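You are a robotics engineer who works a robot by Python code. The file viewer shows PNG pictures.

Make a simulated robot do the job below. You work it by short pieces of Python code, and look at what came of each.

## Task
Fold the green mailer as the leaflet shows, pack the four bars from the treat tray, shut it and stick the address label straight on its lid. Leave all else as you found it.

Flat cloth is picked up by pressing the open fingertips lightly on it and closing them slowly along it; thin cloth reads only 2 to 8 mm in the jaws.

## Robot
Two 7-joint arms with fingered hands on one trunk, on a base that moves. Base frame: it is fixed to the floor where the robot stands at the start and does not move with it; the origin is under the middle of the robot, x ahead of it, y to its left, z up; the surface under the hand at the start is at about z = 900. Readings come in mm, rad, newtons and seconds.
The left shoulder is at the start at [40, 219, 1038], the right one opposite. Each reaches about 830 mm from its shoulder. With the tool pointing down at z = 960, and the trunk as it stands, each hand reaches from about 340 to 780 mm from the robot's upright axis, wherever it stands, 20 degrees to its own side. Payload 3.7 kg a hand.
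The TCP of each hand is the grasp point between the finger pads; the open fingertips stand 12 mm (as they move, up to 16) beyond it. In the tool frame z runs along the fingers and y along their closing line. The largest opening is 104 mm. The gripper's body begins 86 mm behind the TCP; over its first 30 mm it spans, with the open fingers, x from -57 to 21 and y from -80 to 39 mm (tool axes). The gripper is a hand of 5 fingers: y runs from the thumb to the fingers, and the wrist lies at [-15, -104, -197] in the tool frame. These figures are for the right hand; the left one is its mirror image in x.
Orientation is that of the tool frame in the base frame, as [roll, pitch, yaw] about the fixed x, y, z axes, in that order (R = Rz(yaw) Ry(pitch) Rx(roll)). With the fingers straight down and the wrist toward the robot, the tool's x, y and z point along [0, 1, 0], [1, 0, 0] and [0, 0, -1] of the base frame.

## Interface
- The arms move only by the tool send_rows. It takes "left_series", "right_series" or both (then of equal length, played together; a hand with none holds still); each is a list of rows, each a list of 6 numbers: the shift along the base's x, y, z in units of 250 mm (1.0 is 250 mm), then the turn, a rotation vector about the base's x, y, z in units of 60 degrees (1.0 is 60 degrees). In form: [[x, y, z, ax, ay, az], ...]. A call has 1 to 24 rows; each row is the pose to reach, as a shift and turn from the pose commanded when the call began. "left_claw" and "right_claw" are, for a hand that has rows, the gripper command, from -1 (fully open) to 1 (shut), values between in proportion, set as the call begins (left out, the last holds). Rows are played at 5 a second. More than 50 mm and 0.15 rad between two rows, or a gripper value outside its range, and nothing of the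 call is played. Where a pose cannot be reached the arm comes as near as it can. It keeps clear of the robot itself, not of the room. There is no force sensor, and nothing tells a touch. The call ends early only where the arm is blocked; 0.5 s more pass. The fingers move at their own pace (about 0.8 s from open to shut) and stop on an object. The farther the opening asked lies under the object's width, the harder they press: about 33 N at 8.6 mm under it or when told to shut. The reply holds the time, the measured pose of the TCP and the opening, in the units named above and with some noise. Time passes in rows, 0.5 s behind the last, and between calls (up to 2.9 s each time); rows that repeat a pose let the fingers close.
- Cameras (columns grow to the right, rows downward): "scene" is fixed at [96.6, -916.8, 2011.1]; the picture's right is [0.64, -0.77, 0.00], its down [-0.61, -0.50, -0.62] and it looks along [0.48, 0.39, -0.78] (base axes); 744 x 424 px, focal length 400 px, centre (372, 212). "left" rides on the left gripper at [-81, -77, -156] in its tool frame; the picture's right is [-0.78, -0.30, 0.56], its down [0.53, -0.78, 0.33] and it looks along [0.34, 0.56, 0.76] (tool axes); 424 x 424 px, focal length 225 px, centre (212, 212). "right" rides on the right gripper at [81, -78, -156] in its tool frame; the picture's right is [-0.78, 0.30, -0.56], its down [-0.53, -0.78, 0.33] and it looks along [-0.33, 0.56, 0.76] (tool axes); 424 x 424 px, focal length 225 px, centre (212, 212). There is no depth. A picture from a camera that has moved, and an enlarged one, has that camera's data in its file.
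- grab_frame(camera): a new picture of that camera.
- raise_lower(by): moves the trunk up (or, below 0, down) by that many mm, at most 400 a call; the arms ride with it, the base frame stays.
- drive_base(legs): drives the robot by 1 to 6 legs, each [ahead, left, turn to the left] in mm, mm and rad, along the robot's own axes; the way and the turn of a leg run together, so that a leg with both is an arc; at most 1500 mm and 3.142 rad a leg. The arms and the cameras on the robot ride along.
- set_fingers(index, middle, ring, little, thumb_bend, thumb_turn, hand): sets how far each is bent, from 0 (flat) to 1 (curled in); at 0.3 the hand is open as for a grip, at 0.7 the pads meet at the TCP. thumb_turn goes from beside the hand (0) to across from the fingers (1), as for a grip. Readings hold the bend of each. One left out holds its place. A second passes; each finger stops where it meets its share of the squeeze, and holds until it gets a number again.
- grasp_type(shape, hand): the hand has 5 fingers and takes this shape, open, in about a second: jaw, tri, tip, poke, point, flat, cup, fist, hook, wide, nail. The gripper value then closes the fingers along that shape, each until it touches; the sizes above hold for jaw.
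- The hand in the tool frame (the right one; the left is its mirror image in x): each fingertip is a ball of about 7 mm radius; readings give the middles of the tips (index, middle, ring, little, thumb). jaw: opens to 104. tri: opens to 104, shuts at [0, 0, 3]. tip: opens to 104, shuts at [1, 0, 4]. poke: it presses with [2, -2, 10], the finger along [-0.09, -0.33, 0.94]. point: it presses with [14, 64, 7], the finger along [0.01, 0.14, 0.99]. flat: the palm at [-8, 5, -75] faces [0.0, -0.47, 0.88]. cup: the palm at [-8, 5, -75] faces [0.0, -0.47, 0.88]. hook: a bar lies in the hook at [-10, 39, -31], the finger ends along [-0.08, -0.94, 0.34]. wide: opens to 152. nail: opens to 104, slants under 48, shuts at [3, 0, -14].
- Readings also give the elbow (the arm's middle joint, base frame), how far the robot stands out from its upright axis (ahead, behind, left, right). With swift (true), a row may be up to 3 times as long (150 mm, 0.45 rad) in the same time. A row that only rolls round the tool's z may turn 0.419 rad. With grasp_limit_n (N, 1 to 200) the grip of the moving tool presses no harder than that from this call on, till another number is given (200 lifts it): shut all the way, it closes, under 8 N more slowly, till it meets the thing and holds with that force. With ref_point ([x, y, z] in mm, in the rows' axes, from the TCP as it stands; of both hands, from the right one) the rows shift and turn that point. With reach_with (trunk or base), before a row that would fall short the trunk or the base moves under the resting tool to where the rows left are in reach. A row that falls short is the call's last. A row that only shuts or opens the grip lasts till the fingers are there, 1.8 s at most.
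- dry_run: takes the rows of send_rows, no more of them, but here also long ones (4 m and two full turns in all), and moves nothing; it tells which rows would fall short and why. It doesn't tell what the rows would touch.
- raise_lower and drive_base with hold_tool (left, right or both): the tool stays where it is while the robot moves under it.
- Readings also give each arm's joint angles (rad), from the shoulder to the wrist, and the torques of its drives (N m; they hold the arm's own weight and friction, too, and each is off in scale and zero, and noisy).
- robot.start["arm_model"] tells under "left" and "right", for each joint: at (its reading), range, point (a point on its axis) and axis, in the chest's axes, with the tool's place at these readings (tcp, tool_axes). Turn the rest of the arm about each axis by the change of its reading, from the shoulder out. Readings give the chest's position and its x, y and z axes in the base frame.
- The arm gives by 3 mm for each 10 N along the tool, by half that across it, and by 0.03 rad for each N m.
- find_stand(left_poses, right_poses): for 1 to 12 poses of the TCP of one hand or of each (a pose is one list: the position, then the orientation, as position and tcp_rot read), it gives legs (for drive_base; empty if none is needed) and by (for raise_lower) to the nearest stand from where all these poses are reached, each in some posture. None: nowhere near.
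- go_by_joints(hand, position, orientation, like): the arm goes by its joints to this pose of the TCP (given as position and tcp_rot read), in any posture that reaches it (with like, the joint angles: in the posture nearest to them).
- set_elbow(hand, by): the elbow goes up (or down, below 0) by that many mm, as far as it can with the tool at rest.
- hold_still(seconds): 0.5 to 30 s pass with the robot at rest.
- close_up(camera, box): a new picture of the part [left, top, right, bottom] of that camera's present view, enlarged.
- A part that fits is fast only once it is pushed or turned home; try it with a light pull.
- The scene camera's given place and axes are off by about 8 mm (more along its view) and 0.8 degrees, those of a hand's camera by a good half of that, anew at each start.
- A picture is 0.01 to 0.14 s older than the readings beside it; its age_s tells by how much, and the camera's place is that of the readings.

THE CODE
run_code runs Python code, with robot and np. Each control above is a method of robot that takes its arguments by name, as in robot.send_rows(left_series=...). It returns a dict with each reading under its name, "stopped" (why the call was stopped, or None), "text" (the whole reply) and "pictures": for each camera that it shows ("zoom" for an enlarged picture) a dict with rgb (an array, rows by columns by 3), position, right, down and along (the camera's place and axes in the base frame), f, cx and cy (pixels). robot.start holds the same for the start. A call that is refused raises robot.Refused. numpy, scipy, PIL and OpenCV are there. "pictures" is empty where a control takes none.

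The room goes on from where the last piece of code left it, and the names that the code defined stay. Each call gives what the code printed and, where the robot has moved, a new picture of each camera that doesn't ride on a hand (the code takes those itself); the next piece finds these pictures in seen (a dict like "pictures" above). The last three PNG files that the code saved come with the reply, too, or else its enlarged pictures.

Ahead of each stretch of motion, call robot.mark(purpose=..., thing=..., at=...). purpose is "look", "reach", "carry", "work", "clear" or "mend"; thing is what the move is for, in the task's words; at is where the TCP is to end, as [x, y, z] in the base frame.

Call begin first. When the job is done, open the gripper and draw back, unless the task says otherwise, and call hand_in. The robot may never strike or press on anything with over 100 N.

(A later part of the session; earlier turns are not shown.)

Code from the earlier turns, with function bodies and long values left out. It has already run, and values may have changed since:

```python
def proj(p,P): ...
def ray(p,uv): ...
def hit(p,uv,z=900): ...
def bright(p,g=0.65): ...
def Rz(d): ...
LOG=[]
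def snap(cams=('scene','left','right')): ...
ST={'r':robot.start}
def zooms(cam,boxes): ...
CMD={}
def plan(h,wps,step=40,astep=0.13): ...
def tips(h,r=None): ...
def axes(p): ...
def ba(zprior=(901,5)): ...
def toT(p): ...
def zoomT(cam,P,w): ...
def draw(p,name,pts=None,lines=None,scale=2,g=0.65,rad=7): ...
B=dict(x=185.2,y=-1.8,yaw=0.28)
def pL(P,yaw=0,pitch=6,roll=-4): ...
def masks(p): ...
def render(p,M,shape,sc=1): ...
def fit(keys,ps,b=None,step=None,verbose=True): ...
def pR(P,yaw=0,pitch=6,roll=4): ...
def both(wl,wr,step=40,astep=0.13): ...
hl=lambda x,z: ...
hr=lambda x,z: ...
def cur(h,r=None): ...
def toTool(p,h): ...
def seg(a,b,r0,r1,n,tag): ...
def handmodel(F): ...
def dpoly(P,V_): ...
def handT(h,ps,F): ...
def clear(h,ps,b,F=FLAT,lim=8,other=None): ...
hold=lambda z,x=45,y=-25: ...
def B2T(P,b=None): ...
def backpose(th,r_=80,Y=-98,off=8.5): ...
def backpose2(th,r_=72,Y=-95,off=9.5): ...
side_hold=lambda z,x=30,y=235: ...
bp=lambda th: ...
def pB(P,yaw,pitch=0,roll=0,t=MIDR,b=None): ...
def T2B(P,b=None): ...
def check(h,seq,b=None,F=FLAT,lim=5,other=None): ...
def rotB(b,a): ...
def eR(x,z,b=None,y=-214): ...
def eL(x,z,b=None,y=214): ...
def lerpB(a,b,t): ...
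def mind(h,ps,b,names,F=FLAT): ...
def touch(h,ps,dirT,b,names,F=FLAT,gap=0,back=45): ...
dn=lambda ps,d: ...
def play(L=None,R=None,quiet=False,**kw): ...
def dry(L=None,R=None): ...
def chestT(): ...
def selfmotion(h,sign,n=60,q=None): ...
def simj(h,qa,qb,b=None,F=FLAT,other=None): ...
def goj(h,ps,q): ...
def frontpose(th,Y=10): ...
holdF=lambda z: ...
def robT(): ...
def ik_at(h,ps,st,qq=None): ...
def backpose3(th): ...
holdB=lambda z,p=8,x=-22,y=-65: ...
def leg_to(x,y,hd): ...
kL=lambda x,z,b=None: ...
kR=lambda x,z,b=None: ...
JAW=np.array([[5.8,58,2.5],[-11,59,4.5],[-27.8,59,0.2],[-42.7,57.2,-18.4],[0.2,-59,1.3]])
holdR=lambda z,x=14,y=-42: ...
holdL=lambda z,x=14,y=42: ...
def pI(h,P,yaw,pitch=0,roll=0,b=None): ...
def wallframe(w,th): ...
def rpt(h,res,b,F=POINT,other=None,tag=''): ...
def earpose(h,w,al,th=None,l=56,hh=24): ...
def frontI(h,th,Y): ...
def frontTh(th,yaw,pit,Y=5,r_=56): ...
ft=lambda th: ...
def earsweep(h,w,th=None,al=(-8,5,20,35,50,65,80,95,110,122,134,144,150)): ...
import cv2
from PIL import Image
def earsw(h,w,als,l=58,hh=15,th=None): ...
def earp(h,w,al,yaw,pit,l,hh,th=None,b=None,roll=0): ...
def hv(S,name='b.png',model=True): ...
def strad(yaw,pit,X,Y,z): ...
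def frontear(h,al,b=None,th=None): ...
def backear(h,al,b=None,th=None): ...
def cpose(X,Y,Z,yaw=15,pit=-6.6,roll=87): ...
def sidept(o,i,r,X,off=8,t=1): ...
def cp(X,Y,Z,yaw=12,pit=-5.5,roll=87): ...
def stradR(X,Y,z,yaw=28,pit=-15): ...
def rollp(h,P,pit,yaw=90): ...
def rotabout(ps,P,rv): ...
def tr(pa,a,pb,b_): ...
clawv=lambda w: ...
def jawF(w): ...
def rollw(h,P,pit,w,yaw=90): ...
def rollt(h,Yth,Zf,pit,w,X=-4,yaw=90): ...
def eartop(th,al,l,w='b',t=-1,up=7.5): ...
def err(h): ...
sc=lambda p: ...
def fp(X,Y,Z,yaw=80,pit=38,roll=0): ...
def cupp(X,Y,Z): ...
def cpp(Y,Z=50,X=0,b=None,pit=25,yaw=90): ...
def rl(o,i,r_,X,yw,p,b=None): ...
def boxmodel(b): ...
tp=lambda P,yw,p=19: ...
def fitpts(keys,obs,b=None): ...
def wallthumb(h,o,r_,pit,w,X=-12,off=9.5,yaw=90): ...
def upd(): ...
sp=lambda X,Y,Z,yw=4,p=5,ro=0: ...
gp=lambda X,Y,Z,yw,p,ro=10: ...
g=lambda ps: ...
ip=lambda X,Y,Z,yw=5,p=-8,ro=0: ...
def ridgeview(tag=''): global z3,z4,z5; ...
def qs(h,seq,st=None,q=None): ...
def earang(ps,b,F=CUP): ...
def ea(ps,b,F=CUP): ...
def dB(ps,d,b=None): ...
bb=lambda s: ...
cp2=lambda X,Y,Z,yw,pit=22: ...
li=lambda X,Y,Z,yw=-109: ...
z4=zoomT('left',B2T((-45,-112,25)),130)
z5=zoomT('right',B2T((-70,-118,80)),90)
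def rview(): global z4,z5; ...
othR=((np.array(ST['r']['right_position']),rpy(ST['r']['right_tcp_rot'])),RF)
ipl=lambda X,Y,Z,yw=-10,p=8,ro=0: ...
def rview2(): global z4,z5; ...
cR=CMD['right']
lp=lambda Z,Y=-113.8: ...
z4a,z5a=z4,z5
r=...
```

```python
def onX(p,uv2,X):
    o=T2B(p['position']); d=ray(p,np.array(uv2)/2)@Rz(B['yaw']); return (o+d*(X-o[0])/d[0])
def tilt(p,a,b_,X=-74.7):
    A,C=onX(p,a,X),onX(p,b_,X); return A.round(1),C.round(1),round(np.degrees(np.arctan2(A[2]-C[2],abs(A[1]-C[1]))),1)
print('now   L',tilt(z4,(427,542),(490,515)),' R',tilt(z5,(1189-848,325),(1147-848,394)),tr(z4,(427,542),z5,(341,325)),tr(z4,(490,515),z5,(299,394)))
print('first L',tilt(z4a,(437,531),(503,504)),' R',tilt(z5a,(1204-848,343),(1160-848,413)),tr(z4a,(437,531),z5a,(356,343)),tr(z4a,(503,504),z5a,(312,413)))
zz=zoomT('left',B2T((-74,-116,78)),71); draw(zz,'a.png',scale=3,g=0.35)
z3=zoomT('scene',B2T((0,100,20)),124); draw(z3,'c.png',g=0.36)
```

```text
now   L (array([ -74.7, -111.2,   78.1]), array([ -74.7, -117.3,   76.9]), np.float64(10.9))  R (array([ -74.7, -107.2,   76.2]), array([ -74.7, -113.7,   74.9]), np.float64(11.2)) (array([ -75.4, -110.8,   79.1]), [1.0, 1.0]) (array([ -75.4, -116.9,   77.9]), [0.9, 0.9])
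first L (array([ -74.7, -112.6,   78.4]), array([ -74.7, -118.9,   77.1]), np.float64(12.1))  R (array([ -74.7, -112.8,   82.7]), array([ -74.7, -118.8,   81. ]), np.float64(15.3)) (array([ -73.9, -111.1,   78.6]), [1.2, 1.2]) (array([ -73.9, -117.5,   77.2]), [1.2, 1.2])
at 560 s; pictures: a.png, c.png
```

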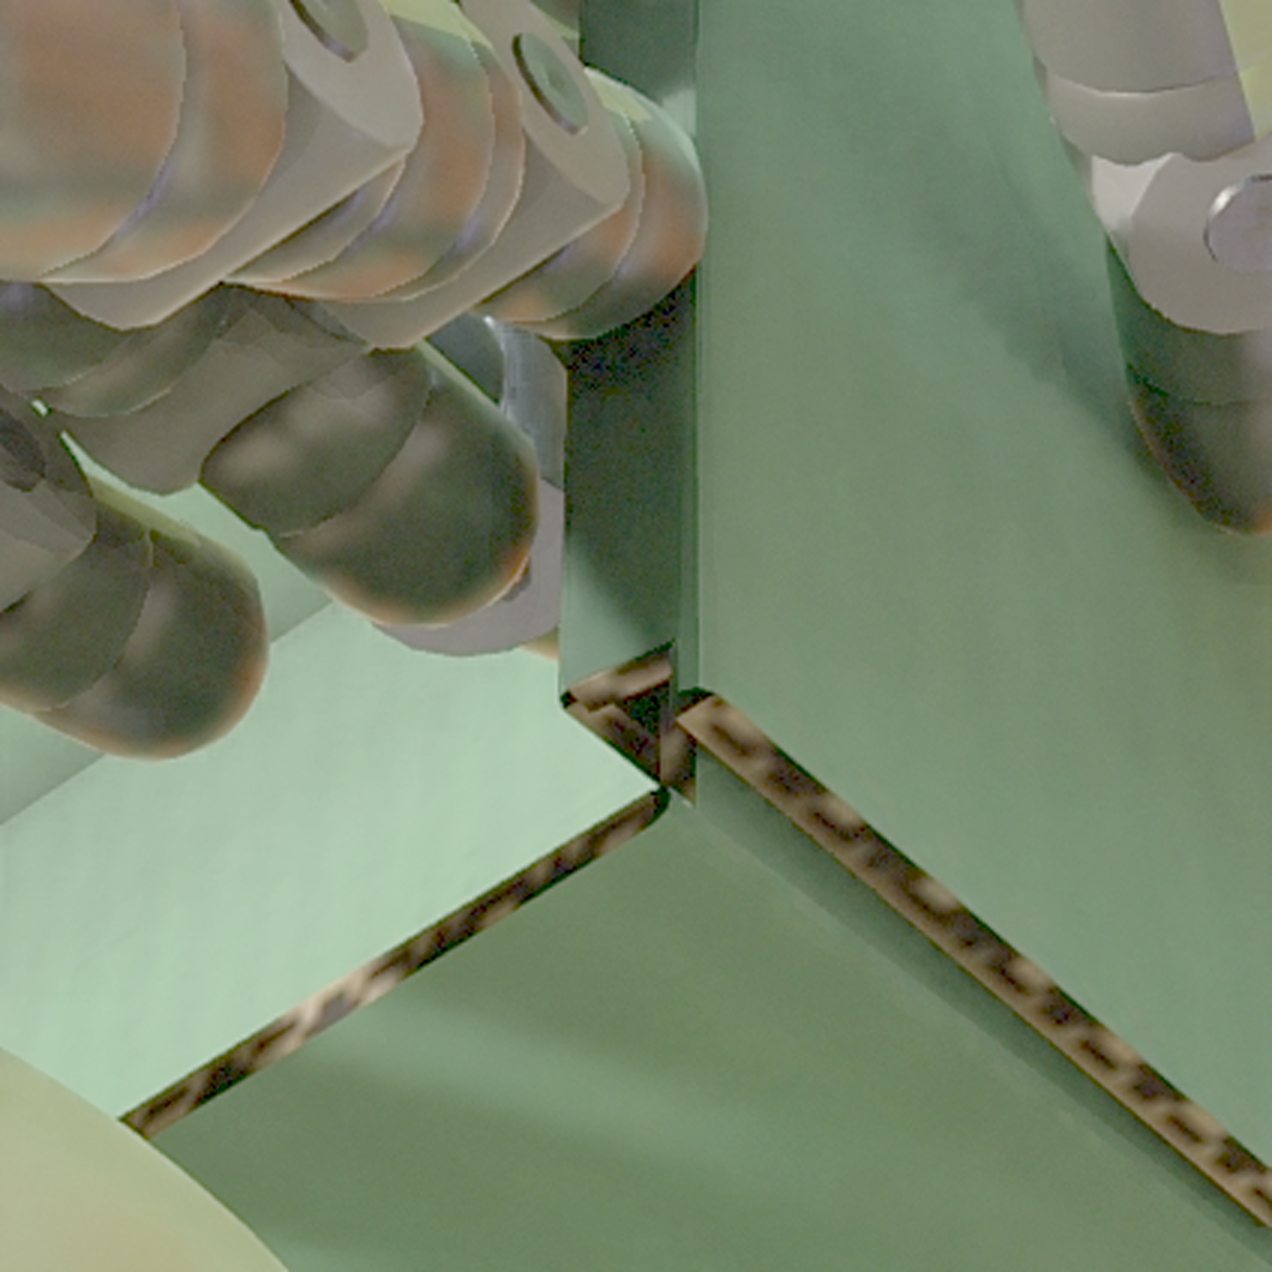

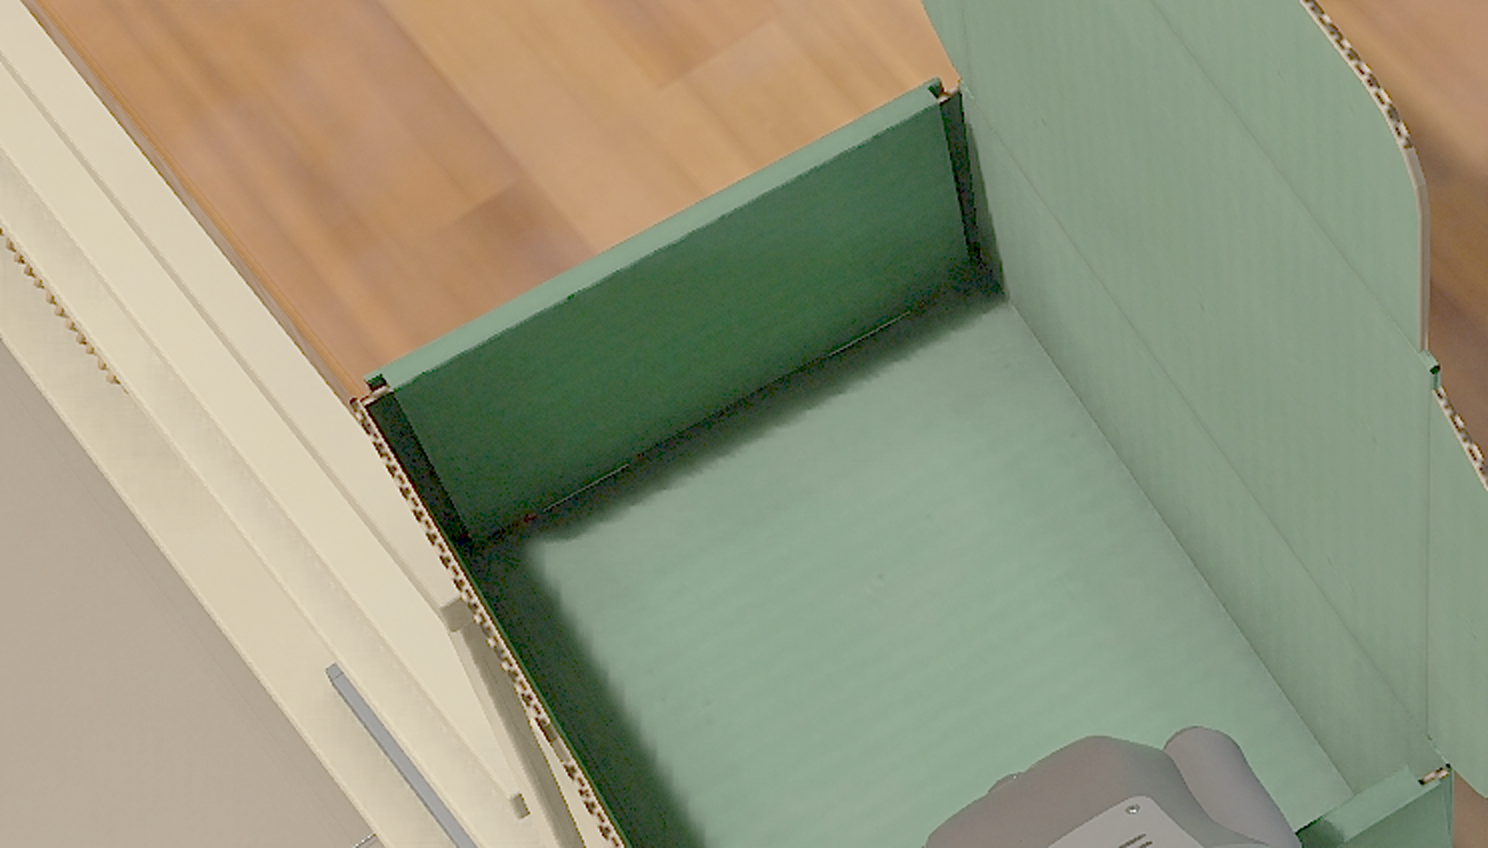

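```python
cR2=CMD['right']
r=play(R=[dn(cR2,(0,0,-4)),dn(cR2,(0,0,-10)),dn(cR2,(0,0,-16)),dn(cR2,(0,0,-21))],L=[lp(64,-112),lp(64,-111),lp(63,-110.5),lp(62,-110.5)],right_claw=1,grasp_limit_n=25)
print(T2B(tips('left')).round(1)[:2],T2B(tips('right')).round(1),r['left_bend'],r['right_bend'])
rview2()
```

```text
left t 561.8 T [ -72.  -101.9   64. ] err [ 0.9 -1.5 14.8] rot [-0.1 -3.7 -0.3] w 98.9 tq [3.59, 1.26, -1.58, 0.3, 3.74, -0.57, -0.26]
   q [1.225, -0.127, -1.655, 1.99, 0.23, -1.848, 1.627]
right t 561.8 T [  13.  -119.9   22. ] err [-0.9  0.5 16.8] rot [ 0.7 -1.3  0.5] w 11.9 tq [-1.41, -4.19, -4.47, 0.09, -1.05, -0.69, -0.06]
   q [1.826, 1.047, -2.155, 1.902, 1.993, -0.609, -0.7]
[[ -43.4 -111.7   84. ]
 [ -46.6  -95.7   81.4]] [[ -21.7 -108.4   18.9]
 [  -4.8 -107.6   20.3]
 [  11.8 -108.5   24. ]
 [  26.7 -107.6   34.3]
 [ -15.3 -127.1   20.8]] [0.28, 0.3, 0.3, 0.32, 0.33, 0.97] [0.69, 0.69, 0.68, 0.69, 0.67, 1.0]
at 562 s; pictures: scene, c.png
```

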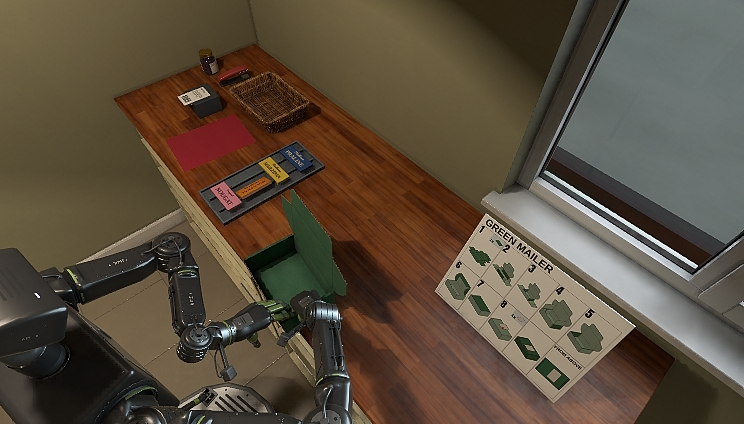

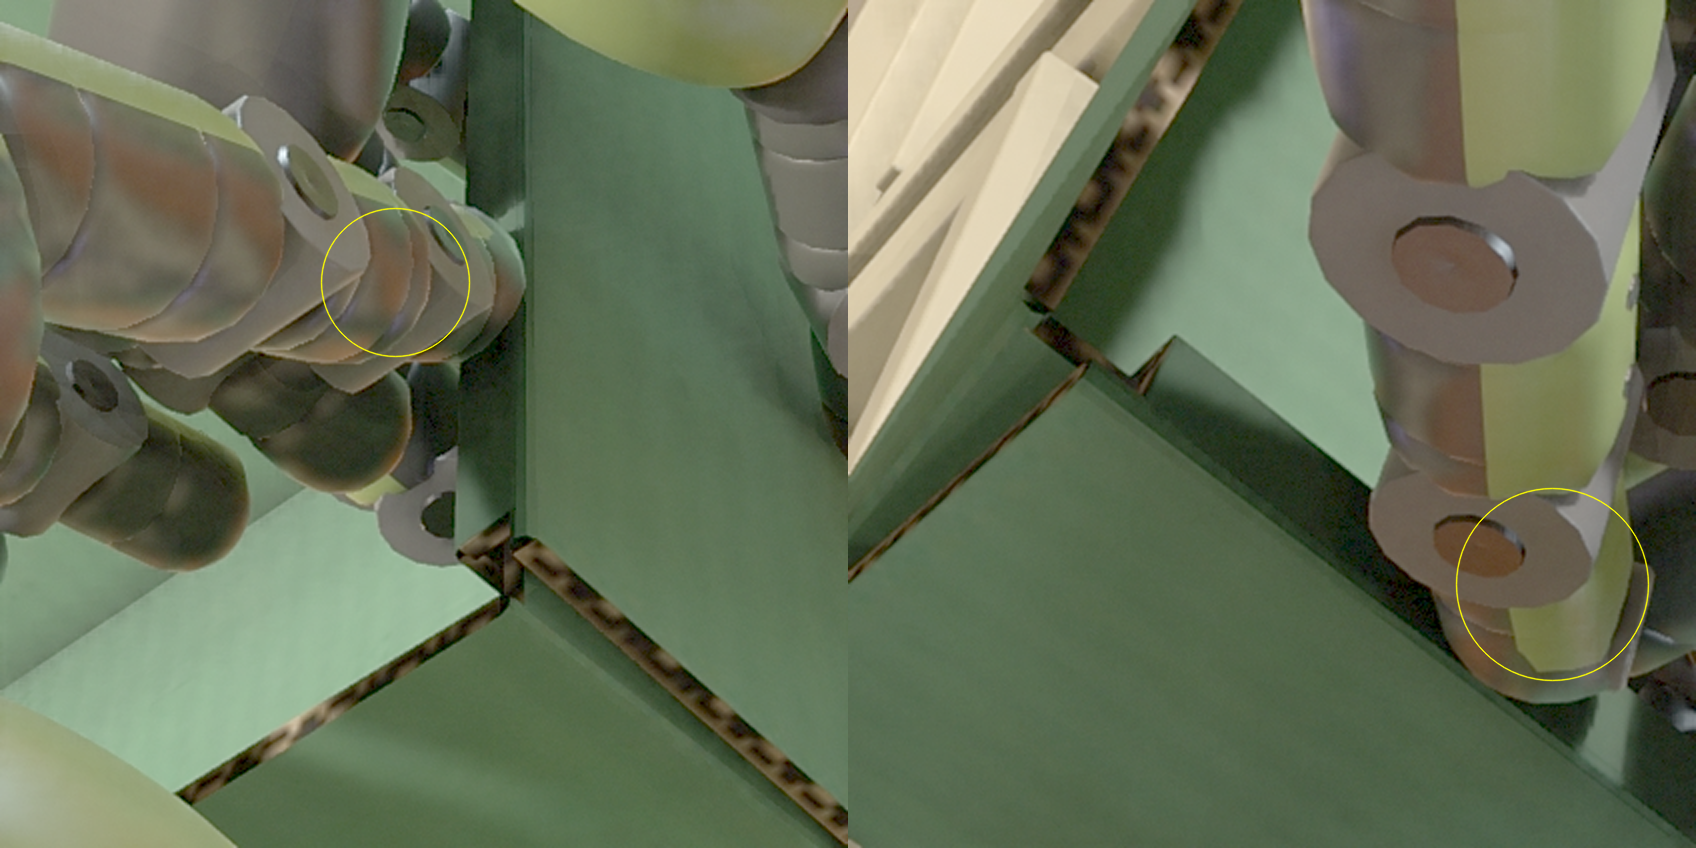

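```python
print('now   L',tilt(z4,(456,549),(511,514)),' R',tilt(z5,(1176-848,335),(1143-848,396),-75.5),tr(z4,(456,549),z5,(328,335)),tr(z4,(511,514),z5,(295,396)))
zz=zoomT('left',B2T((-74,-116,78)),71); draw(zz,'a.png',scale=3,g=0.35)
```

```text
now   L (array([ -74.7, -112.7,   75.8]), array([ -74.7, -118.9,   75.8]), np.float64(0.1))  R (array([ -75.5, -111.3,   79.8]), array([ -75.5, -117.2,   79.5]), np.float64(2.3)) (array([ -75.2, -111.6,   77.3]), [1.8, 1.8]) (array([ -75.2, -117.7,   77.3]), [1.8, 1.8])
at 562 s; pictures: a.png
```

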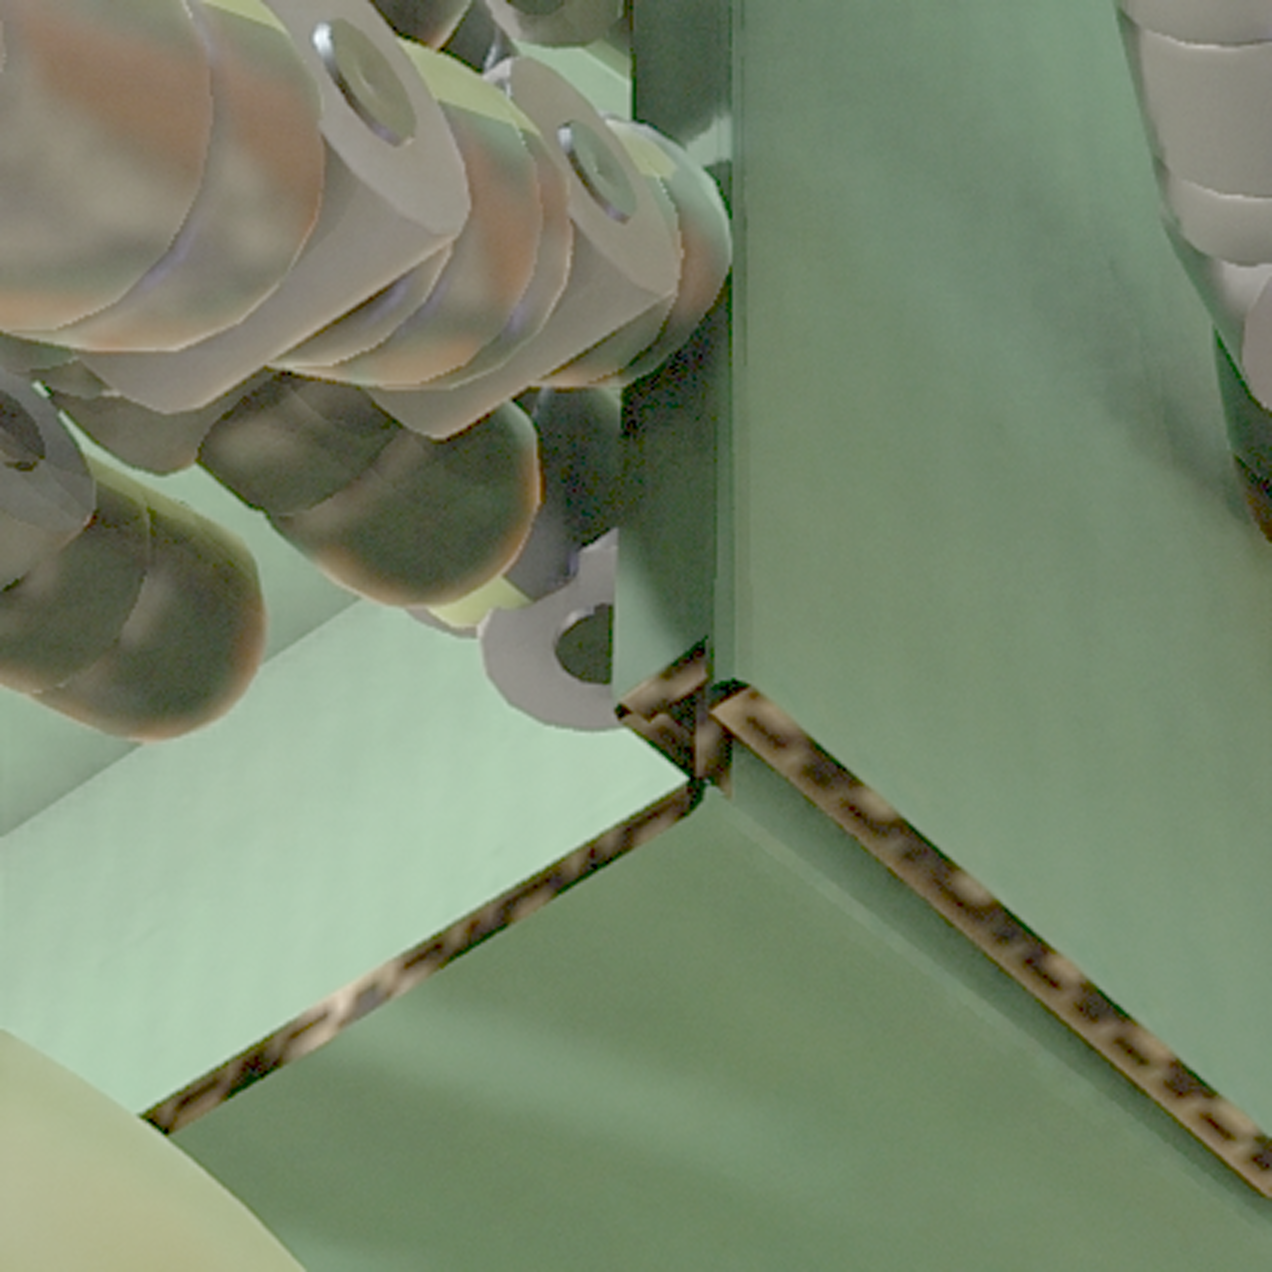

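```python
c_=CMD['right']
robot.mark(purpose='clear',thing='right side wall of the mailer',at=list(map(float,dn(c_,(0,0,20))[0])))
r=play(R=[dn(c_,(0,0,7)),dn(c_,(0,0,13))])
r=play(R=[dn(c_,(0,0.5,16)),dn(c_,(0,1,18)),dn(c_,(0,1,18)),dn(c_,(0,1,18)),dn(c_,(0,1,18))],L=[CMD['left']]*2+[lp(72,-111),lp(84,-112),lp(100,-112)],right_claw=clawv(30),grasp_limit_n=200)
print(T2B(tips('right')).round(1))
rview2()
```

```text
right t 562.7 T [  13.2 -117.5   23.8] err [-0.7  3.   5.6] rot [ 0.1 -0.6  0.4] w 11.0 tq [6.99, -2.76, 2.94, 0.2, -0.07, 0.19, 0.16]
   q [1.831, 1.049, -2.152, 1.908, 1.991, -0.628, -0.684]
left t 564.9 T [ -75.4 -102.4   90.5] err [-2.3 -0.5  3.3] rot [ 0.7 -0.6 -0.1] w 98.9 tq [10.79, -1.64, 5.68, 2.08, -0.95, -0.1, 0.17]
   q [1.253, -0.152, -1.553, 2.005, 0.328, -1.916, 1.567]
right t 564.9 T [  12.8 -118.3   22.6] err [-1.1  1.1 -0.6] rot [-0.1 -0.2  0.2] w 29.9 tq [12.2, -1.78, 6.64, -0.03, 0.24, 0.67, 0.0]
   q [1.836, 1.051, -2.155, 1.918, 1.979, -0.628, -0.665]
[[ -21.9  -95.2   18.1]
 [  -5.5  -95.5   19.5]
 [  11.9  -95.7   21.7]
 [  25.6  -92.8   36. ]
 [ -15.3 -140.4   20.4]]
at 565 s; pictures: scene, c.png
```

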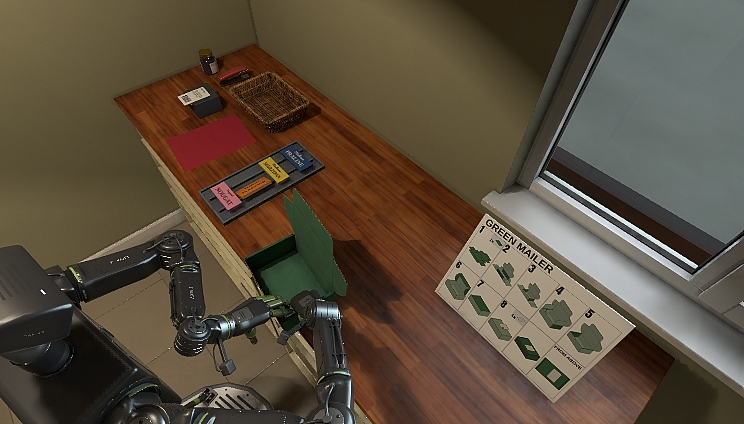

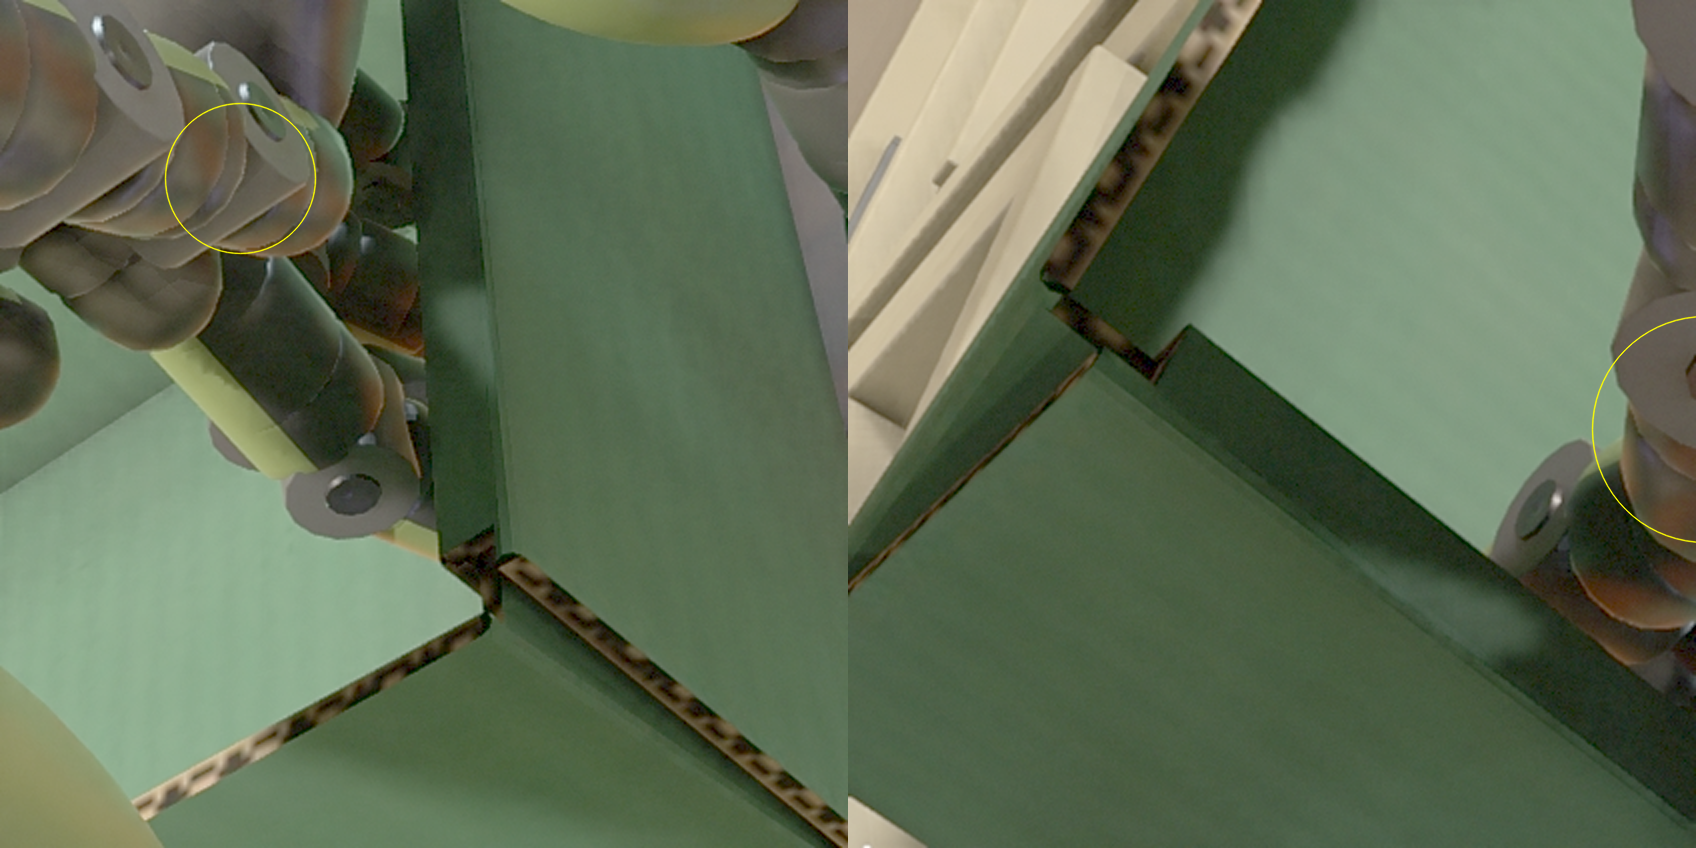

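```python
print(tilt(z4,(440,556),(495,523)))
def zs(box,name,g=0.7,scale=2):
    z=zooms('scene',[box])[0]; draw(z,name,g=g,scale=scale); return toT(z)
ztray=zs([185,135,340,223.3],'a.png')
zlab=zs([140,60,264,130.7],'b.png')
zleaf=zs([420,250,650,381],'c.png',g=1)
```

```text
(array([ -74.7, -110.1,   75.1]), array([ -74.7, -116.6,   75.1]), np.float64(-0.5))
at 565 s; pictures: a.png, b.png, c.png
```

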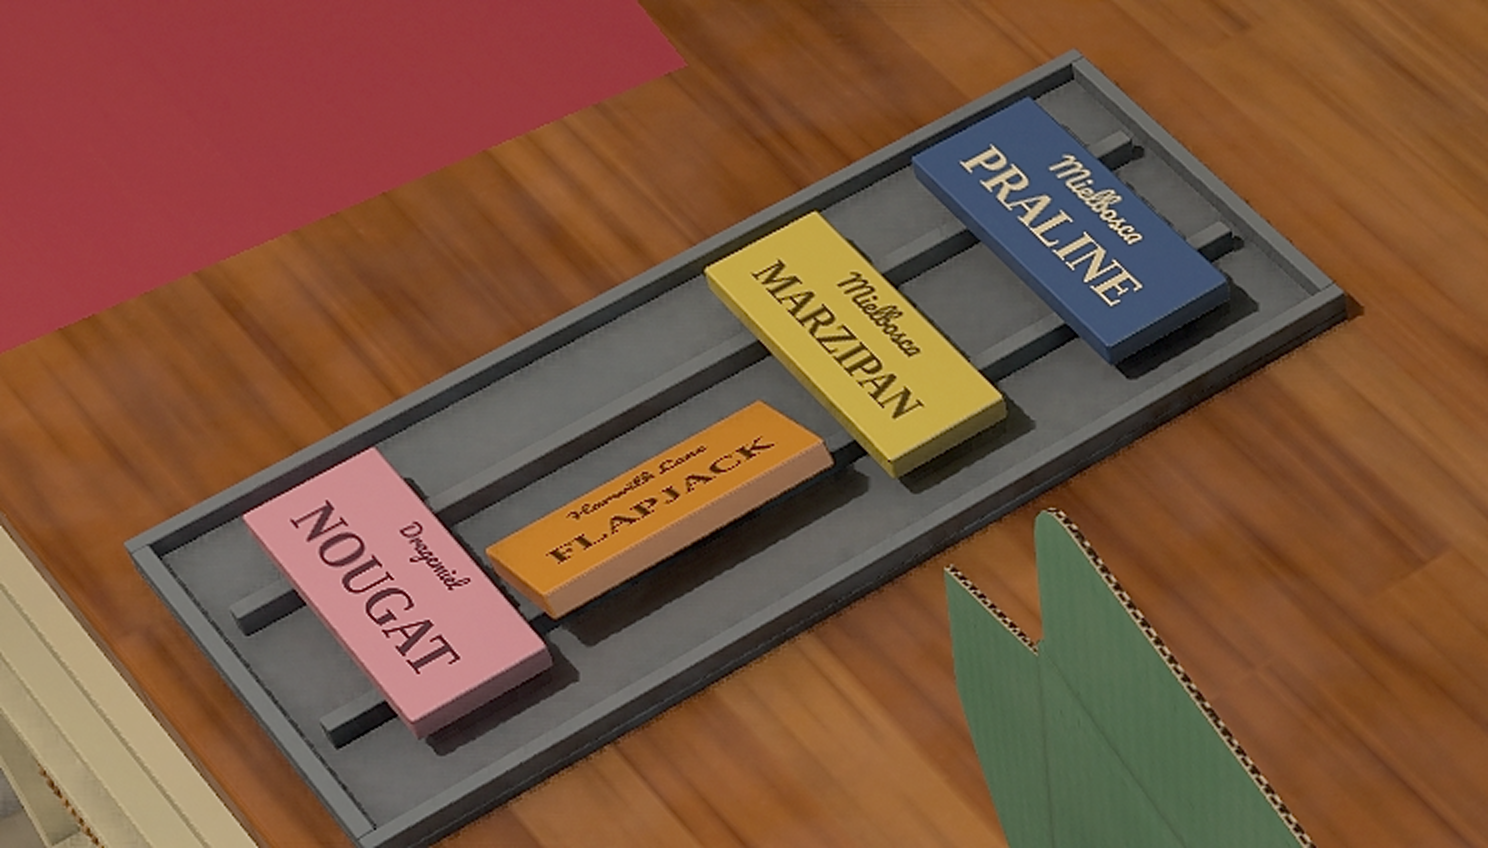

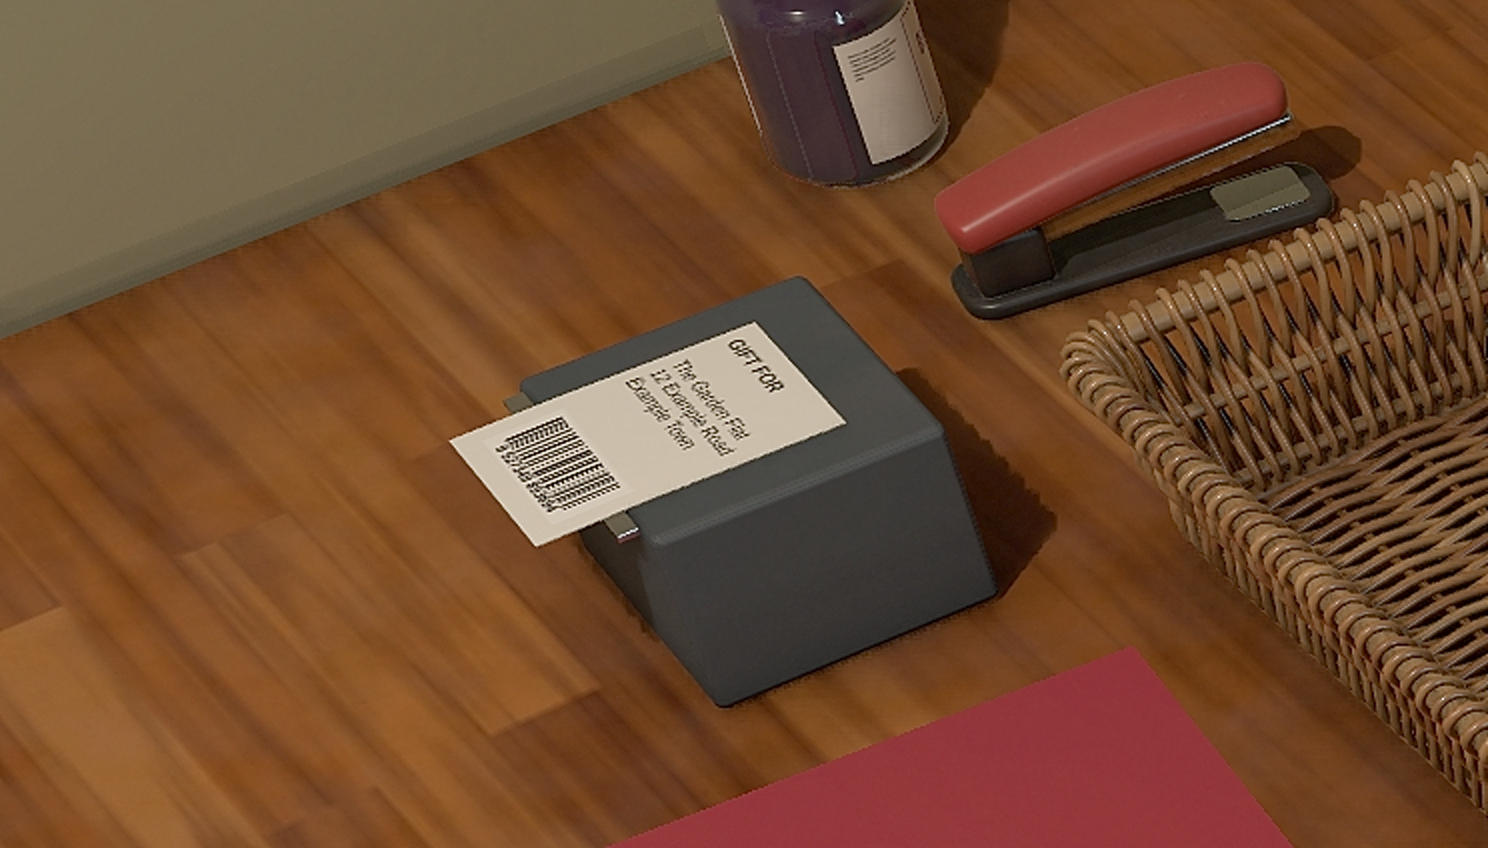

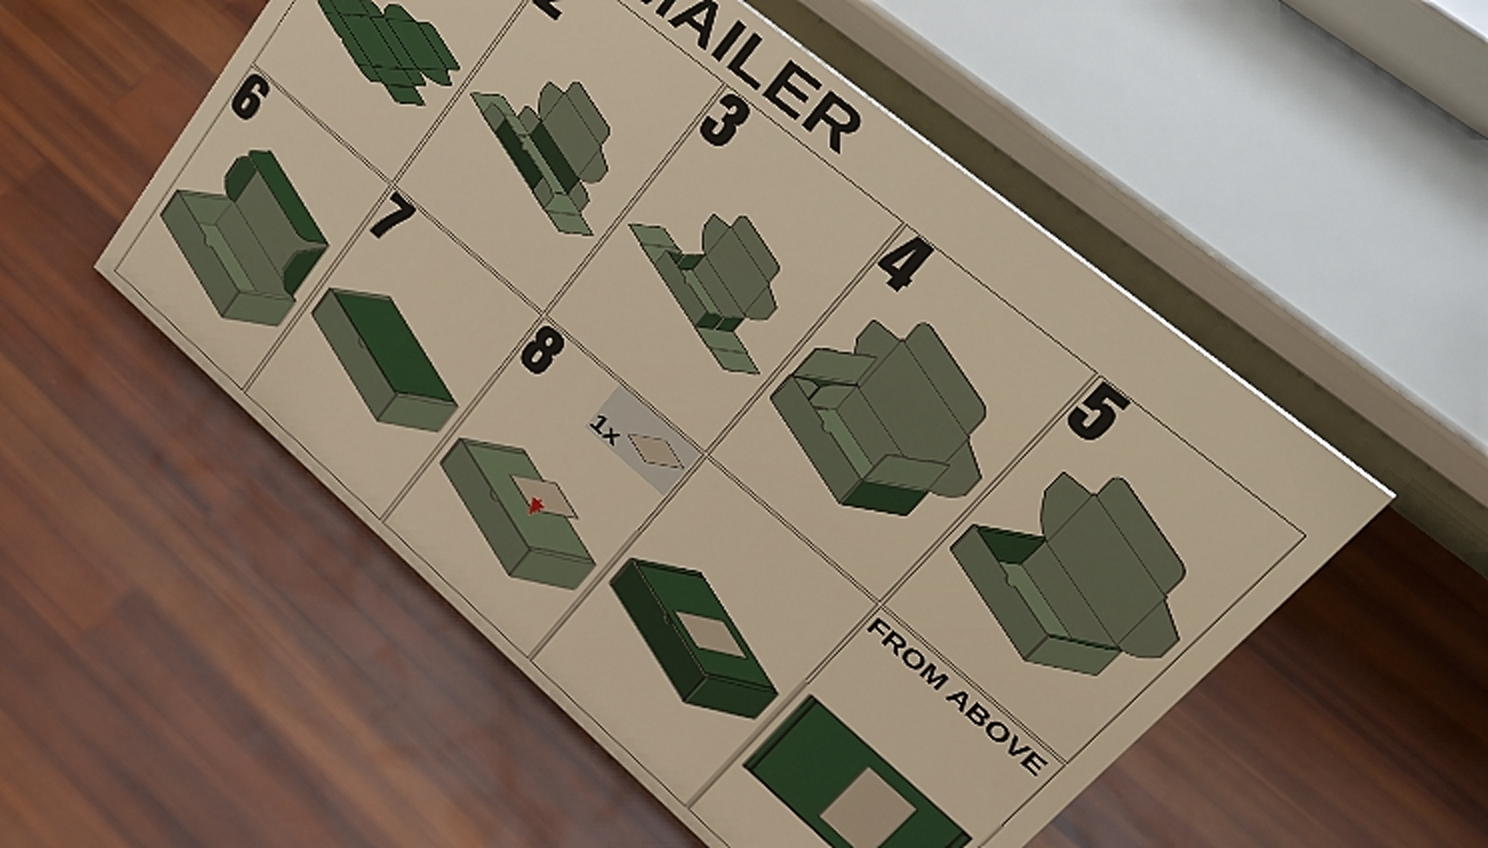

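```python
H=lambda p,uv,z:hit(p,np.array(uv,float)/2,z)
def vert(p,top,bot,zb):
    "height of 'top' above a ground point 'bot' at zb"
    G=H(p,bot,zb); zz=np.linspace(zb,zb+120,481); e=[np.linalg.norm(proj(p,[G[0],G[1],z_])*2-top) for z_ in zz]; return zz[int(np.argmin(e))],min(e),G.round(1)
print('tray',vert(ztray,(1346,292),(1350,313),0),vert(ztray,(124,546),(133,566),0))
for z_ in (16,): print(H(ztray,[(124,546),(1077,48),(1346,292),(372,848)],z_).round())
print('rail',vert(ztray,(332,735),(337,748),3),vert(ztray,(238,620),(244,636),3))
BT={'nougat':[(243,512),(377,447),(552,653),(414,724)],'marz':[(705,265),(816,211),(1007,402),(894,461)],'pral':[(912,155),(1031,97),(1229,283),(1110,347)],'flap':[(486,551),(763,400),(819,440),(546,595)]}
for k,v in BT.items():
    P=H(ztray,v,27); print(k,P.round().tolist(),P.mean(0).round(),np.linalg.norm(P-np.roll(P,1,0),axis=1).round())
print('thick',vert(ztray,(414,724),(421,741),12),vert(ztray,(894,461),(898,479),12),vert(ztray,(1110,347),(1114,365),12))
print('disp',vert(zlab,(943,432),(997,597),0),vert(zlab,(645,543),(722,708),0))
for z_ in (80,90):
    P=H(zlab,[(449,440),(756,322),(846,423),(536,546)],z_); print(P.round().tolist(),np.linalg.norm(P-np.roll(P,1,0),axis=1).round())
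print(H(zlab,[(0,338),(730,55)],0).round(),ST['r']['text'][-900:])
```

```text
tray (np.float64(12.0), np.float64(1.7378841127576108), array([434.4, 343.2,   0. ])) (np.float64(11.25), np.float64(0.8459341685735641), array([  4.1, 536.3,   0. ]))
[[  4. 531.  16.]
 [433. 529.  16.]
 [432. 340.  16.]
 [  4. 344.  16.]]
rail (np.float64(10.5), np.float64(0.9188756878803114), array([ 19.1, 404.3,   3. ])) (np.float64(11.75), np.float64(1.4367846168678091), array([ 18.8, 474.7,   3. ]))
nougat [[43.0, 507.0, 27.0], [97.0, 504.0, 27.0], [95.0, 372.0, 27.0], [41.0, 375.0, 27.0]] [ 69. 439.  27.] [132.  54. 132.  54.]
marz [[243.0, 508.0, 27.0], [292.0, 505.0, 27.0], [291.0, 368.0, 27.0], [241.0, 371.0, 27.0]] [267. 438.  27.] [137.  50. 137.  50.]
pral [[340.0, 508.0, 27.0], [396.0, 505.0, 27.0], [394.0, 365.0, 27.0], [338.0, 367.0, 27.0]] [367. 436.  27.] [141.  56. 140.  56.]
flap [[102.0, 431.0, 27.0], [221.0, 430.0, 27.0], [226.0, 398.0, 27.0], [108.0, 398.0, 27.0]] [164. 414.  27.] [ 34. 119.  32. 118.]
thick (np.float64(21.75), np.float64(0.29693127815545156), array([ 42. , 379.4,  12. ])) (np.float64(22.0), np.float64(0.51736946461194), array([242.8, 375. ,  12. ])) (np.float64(22.25), np.float64(0.7996877542072045), array([340.2, 370.7,  12. ]))
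disp (np.float64(71.0), np.float64(1.7631553054799731), array([309.2, 918.7,   0. ])) (np.float64(72.75), np.float64(9.859584916915354), array([204., 925.,   0.]))
[[173.0, 1012.0, 80.0], [286.0, 1008.0, 80.0], [282.0, 932.0, 80.0], [169.0, 937.0, 80.0]] [ 76. 114.  76. 113.]
[[169.0, 997.0, 90.0], [282.0, 992.0, 90.0], [278.0, 918.0, 90.0], [166.0, 922.0, 90.0]] [ 75. 113.  75. 112.]
[[  97. 1308.    0.]
 [ 400. 1309.    0.]] 0.95, -0.1, 0.17]
left_elbow: [224.2, -144.3, 1098.3]
right_position: [351.8, -482.9, 922.6]
right_tcp_rot: [-3.14, 0.004, 2.893]
right_grip_width: 29.9
right_shape: jaw
right_bend: [0.58, 0.59, 0.58, 0.58, 0.58, 1.0]
right_fingertips: [[5.6, 22.3, 4.4], [-10.8, 22.0, 3.1], [-28.2, 21.7, 1.0], [-42.0, 24.6, -13.3], [-0.9, -22.9, 2.2]]
right_joint angles: [1.836, 1.051, -2.155, 1.918, 1.979, -0.628, -0.665]
right_joint torques: [12.2, -1.78, 6.64, -0.03, 0.24, 0.67, 0.0]
right_elbow: [155.3, -790.2, 1227.5]
left joints allow a turn about the tool's z of: [3.316, -0.698]
right joints allow a turn about the tool's z of: [0.175, -2.793]
trunk travel left (down, up): [-433.0, 39.0]
robot x, y, heading: [-94.8, -326.6, 0.094]
stands out: [499.0, 321.0, 278.0, 565.0]
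chest position: [-95.0, -326.1, 1194.8]
chest axes: [[0.9958, 0.0918, -0.0019], [-0.0918, 0.9958, 0.0022], [0.0021, -0.002, 1.0]]
at 565 s; pictures: none, as the robot has not moved
```

```python
def topdown(p,z,box=(-800,200,-500,500),s=1):
    xs=np.arange(box[1],box[0],-1/s); ys=np.arange(box[3],box[2],-1/s); Xg,Yg=np.meshgrid(xs,ys,indexing='ij')
    P=np.stack([Xg,Yg,np.full_like(Xg,z)],-1).reshape(-1,3); uv=proj(p,P).reshape(*Xg.shape,2).astype(np.float32)
    bad=((P-p['position'])@p['along']).reshape(Xg.shape)<10; uv[bad]=-5
    return cv2.remap(bright(p,0.7)['rgb'],uv[...,0]-0.5,uv[...,1]-0.5,cv2.INTER_CUBIC)
S=snap(['scene','left','right'])
ims=[]
for p in (toT(S['right']),toT(LOG[-8]['left']) if 'left' in LOG[-8] else toT(S['left'])):
    im=topdown(p,-900,(-800,200,-400,400)).copy()
    for X in range(-700,200,100): cv2.line(im,(0,200-X),(800,200-X),(255,255,0),1); cv2.putText(im,str(X),(0,200-X),0,0.5,(255,0,0))
    ims.append(im)
Image.fromarray(np.hstack(ims)).save('a.png'); hv(S,'b.png',model=False)
print(robot.start['text'][:2500])
```

```text
time_s: 0.0
left_position: [505.3, 305.1, 1145.4]
left_tcp_rot: [-3.141, 0.001, 1.57]
left_grip_width: 103.8
left_shape: jaw
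left_bend: [0.3, 0.3, 0.3, 0.3, 0.3, 0.97]
left_fingertips: [[-5.3, 58.3, 2.7], [11.4, 58.8, 3.3], [27.8, 59.9, 0.3], [42.5, 56.5, -18.4], [0.1, -59.0, 1.6]]
left_joint angles: [1.773, 0.754, -0.745, 1.459, 1.159, -2.012, 0.476]
left_joint torques: [13.22, -1.05, 3.78, 0.93, -0.16, 0.66, 0.12]
left_elbow: [272.0, 427.4, 1097.3]
right_position: [556.5, -197.7, 1183.2]
right_tcp_rot: [-3.141, -0.001, 1.57]
right_grip_width: 103.6
right_shape: jaw
right_bend: [0.3, 0.3, 0.3, 0.3, 0.3, 0.97]
right_fingertips: [[5.8, 57.6, 2.5], [-11.0, 58.9, 4.5], [-27.8, 58.9, 0.2], [-42.7, 57.2, -18.4], [0.2, -58.9, 1.3]]
right_joint angles: [2.276, 0.538, -1.58, 1.145, -1.534, 1.609, -2.532]
right_joint torques: [15.28, -2.18, 5.13, -1.81, -0.47, -0.64, 0.04]
right_elbow: [254.5, -365.8, 1221.9]
trunk travel left (down, up): [-275.0, 196.0]
robot x, y, heading: [-0.9, -4.1, 0.004]
stands out: [632.0, 409.0, 505.0, 429.0]
chest position: [1.2, -0.6, 1036.6]
chest axes: [[1.0, 0.0, -0.0019], [0.0, 1.0, -0.0005], [0.0019, 0.0005, 1.0]]
at 565 s; pictures: a.png, b.png
```

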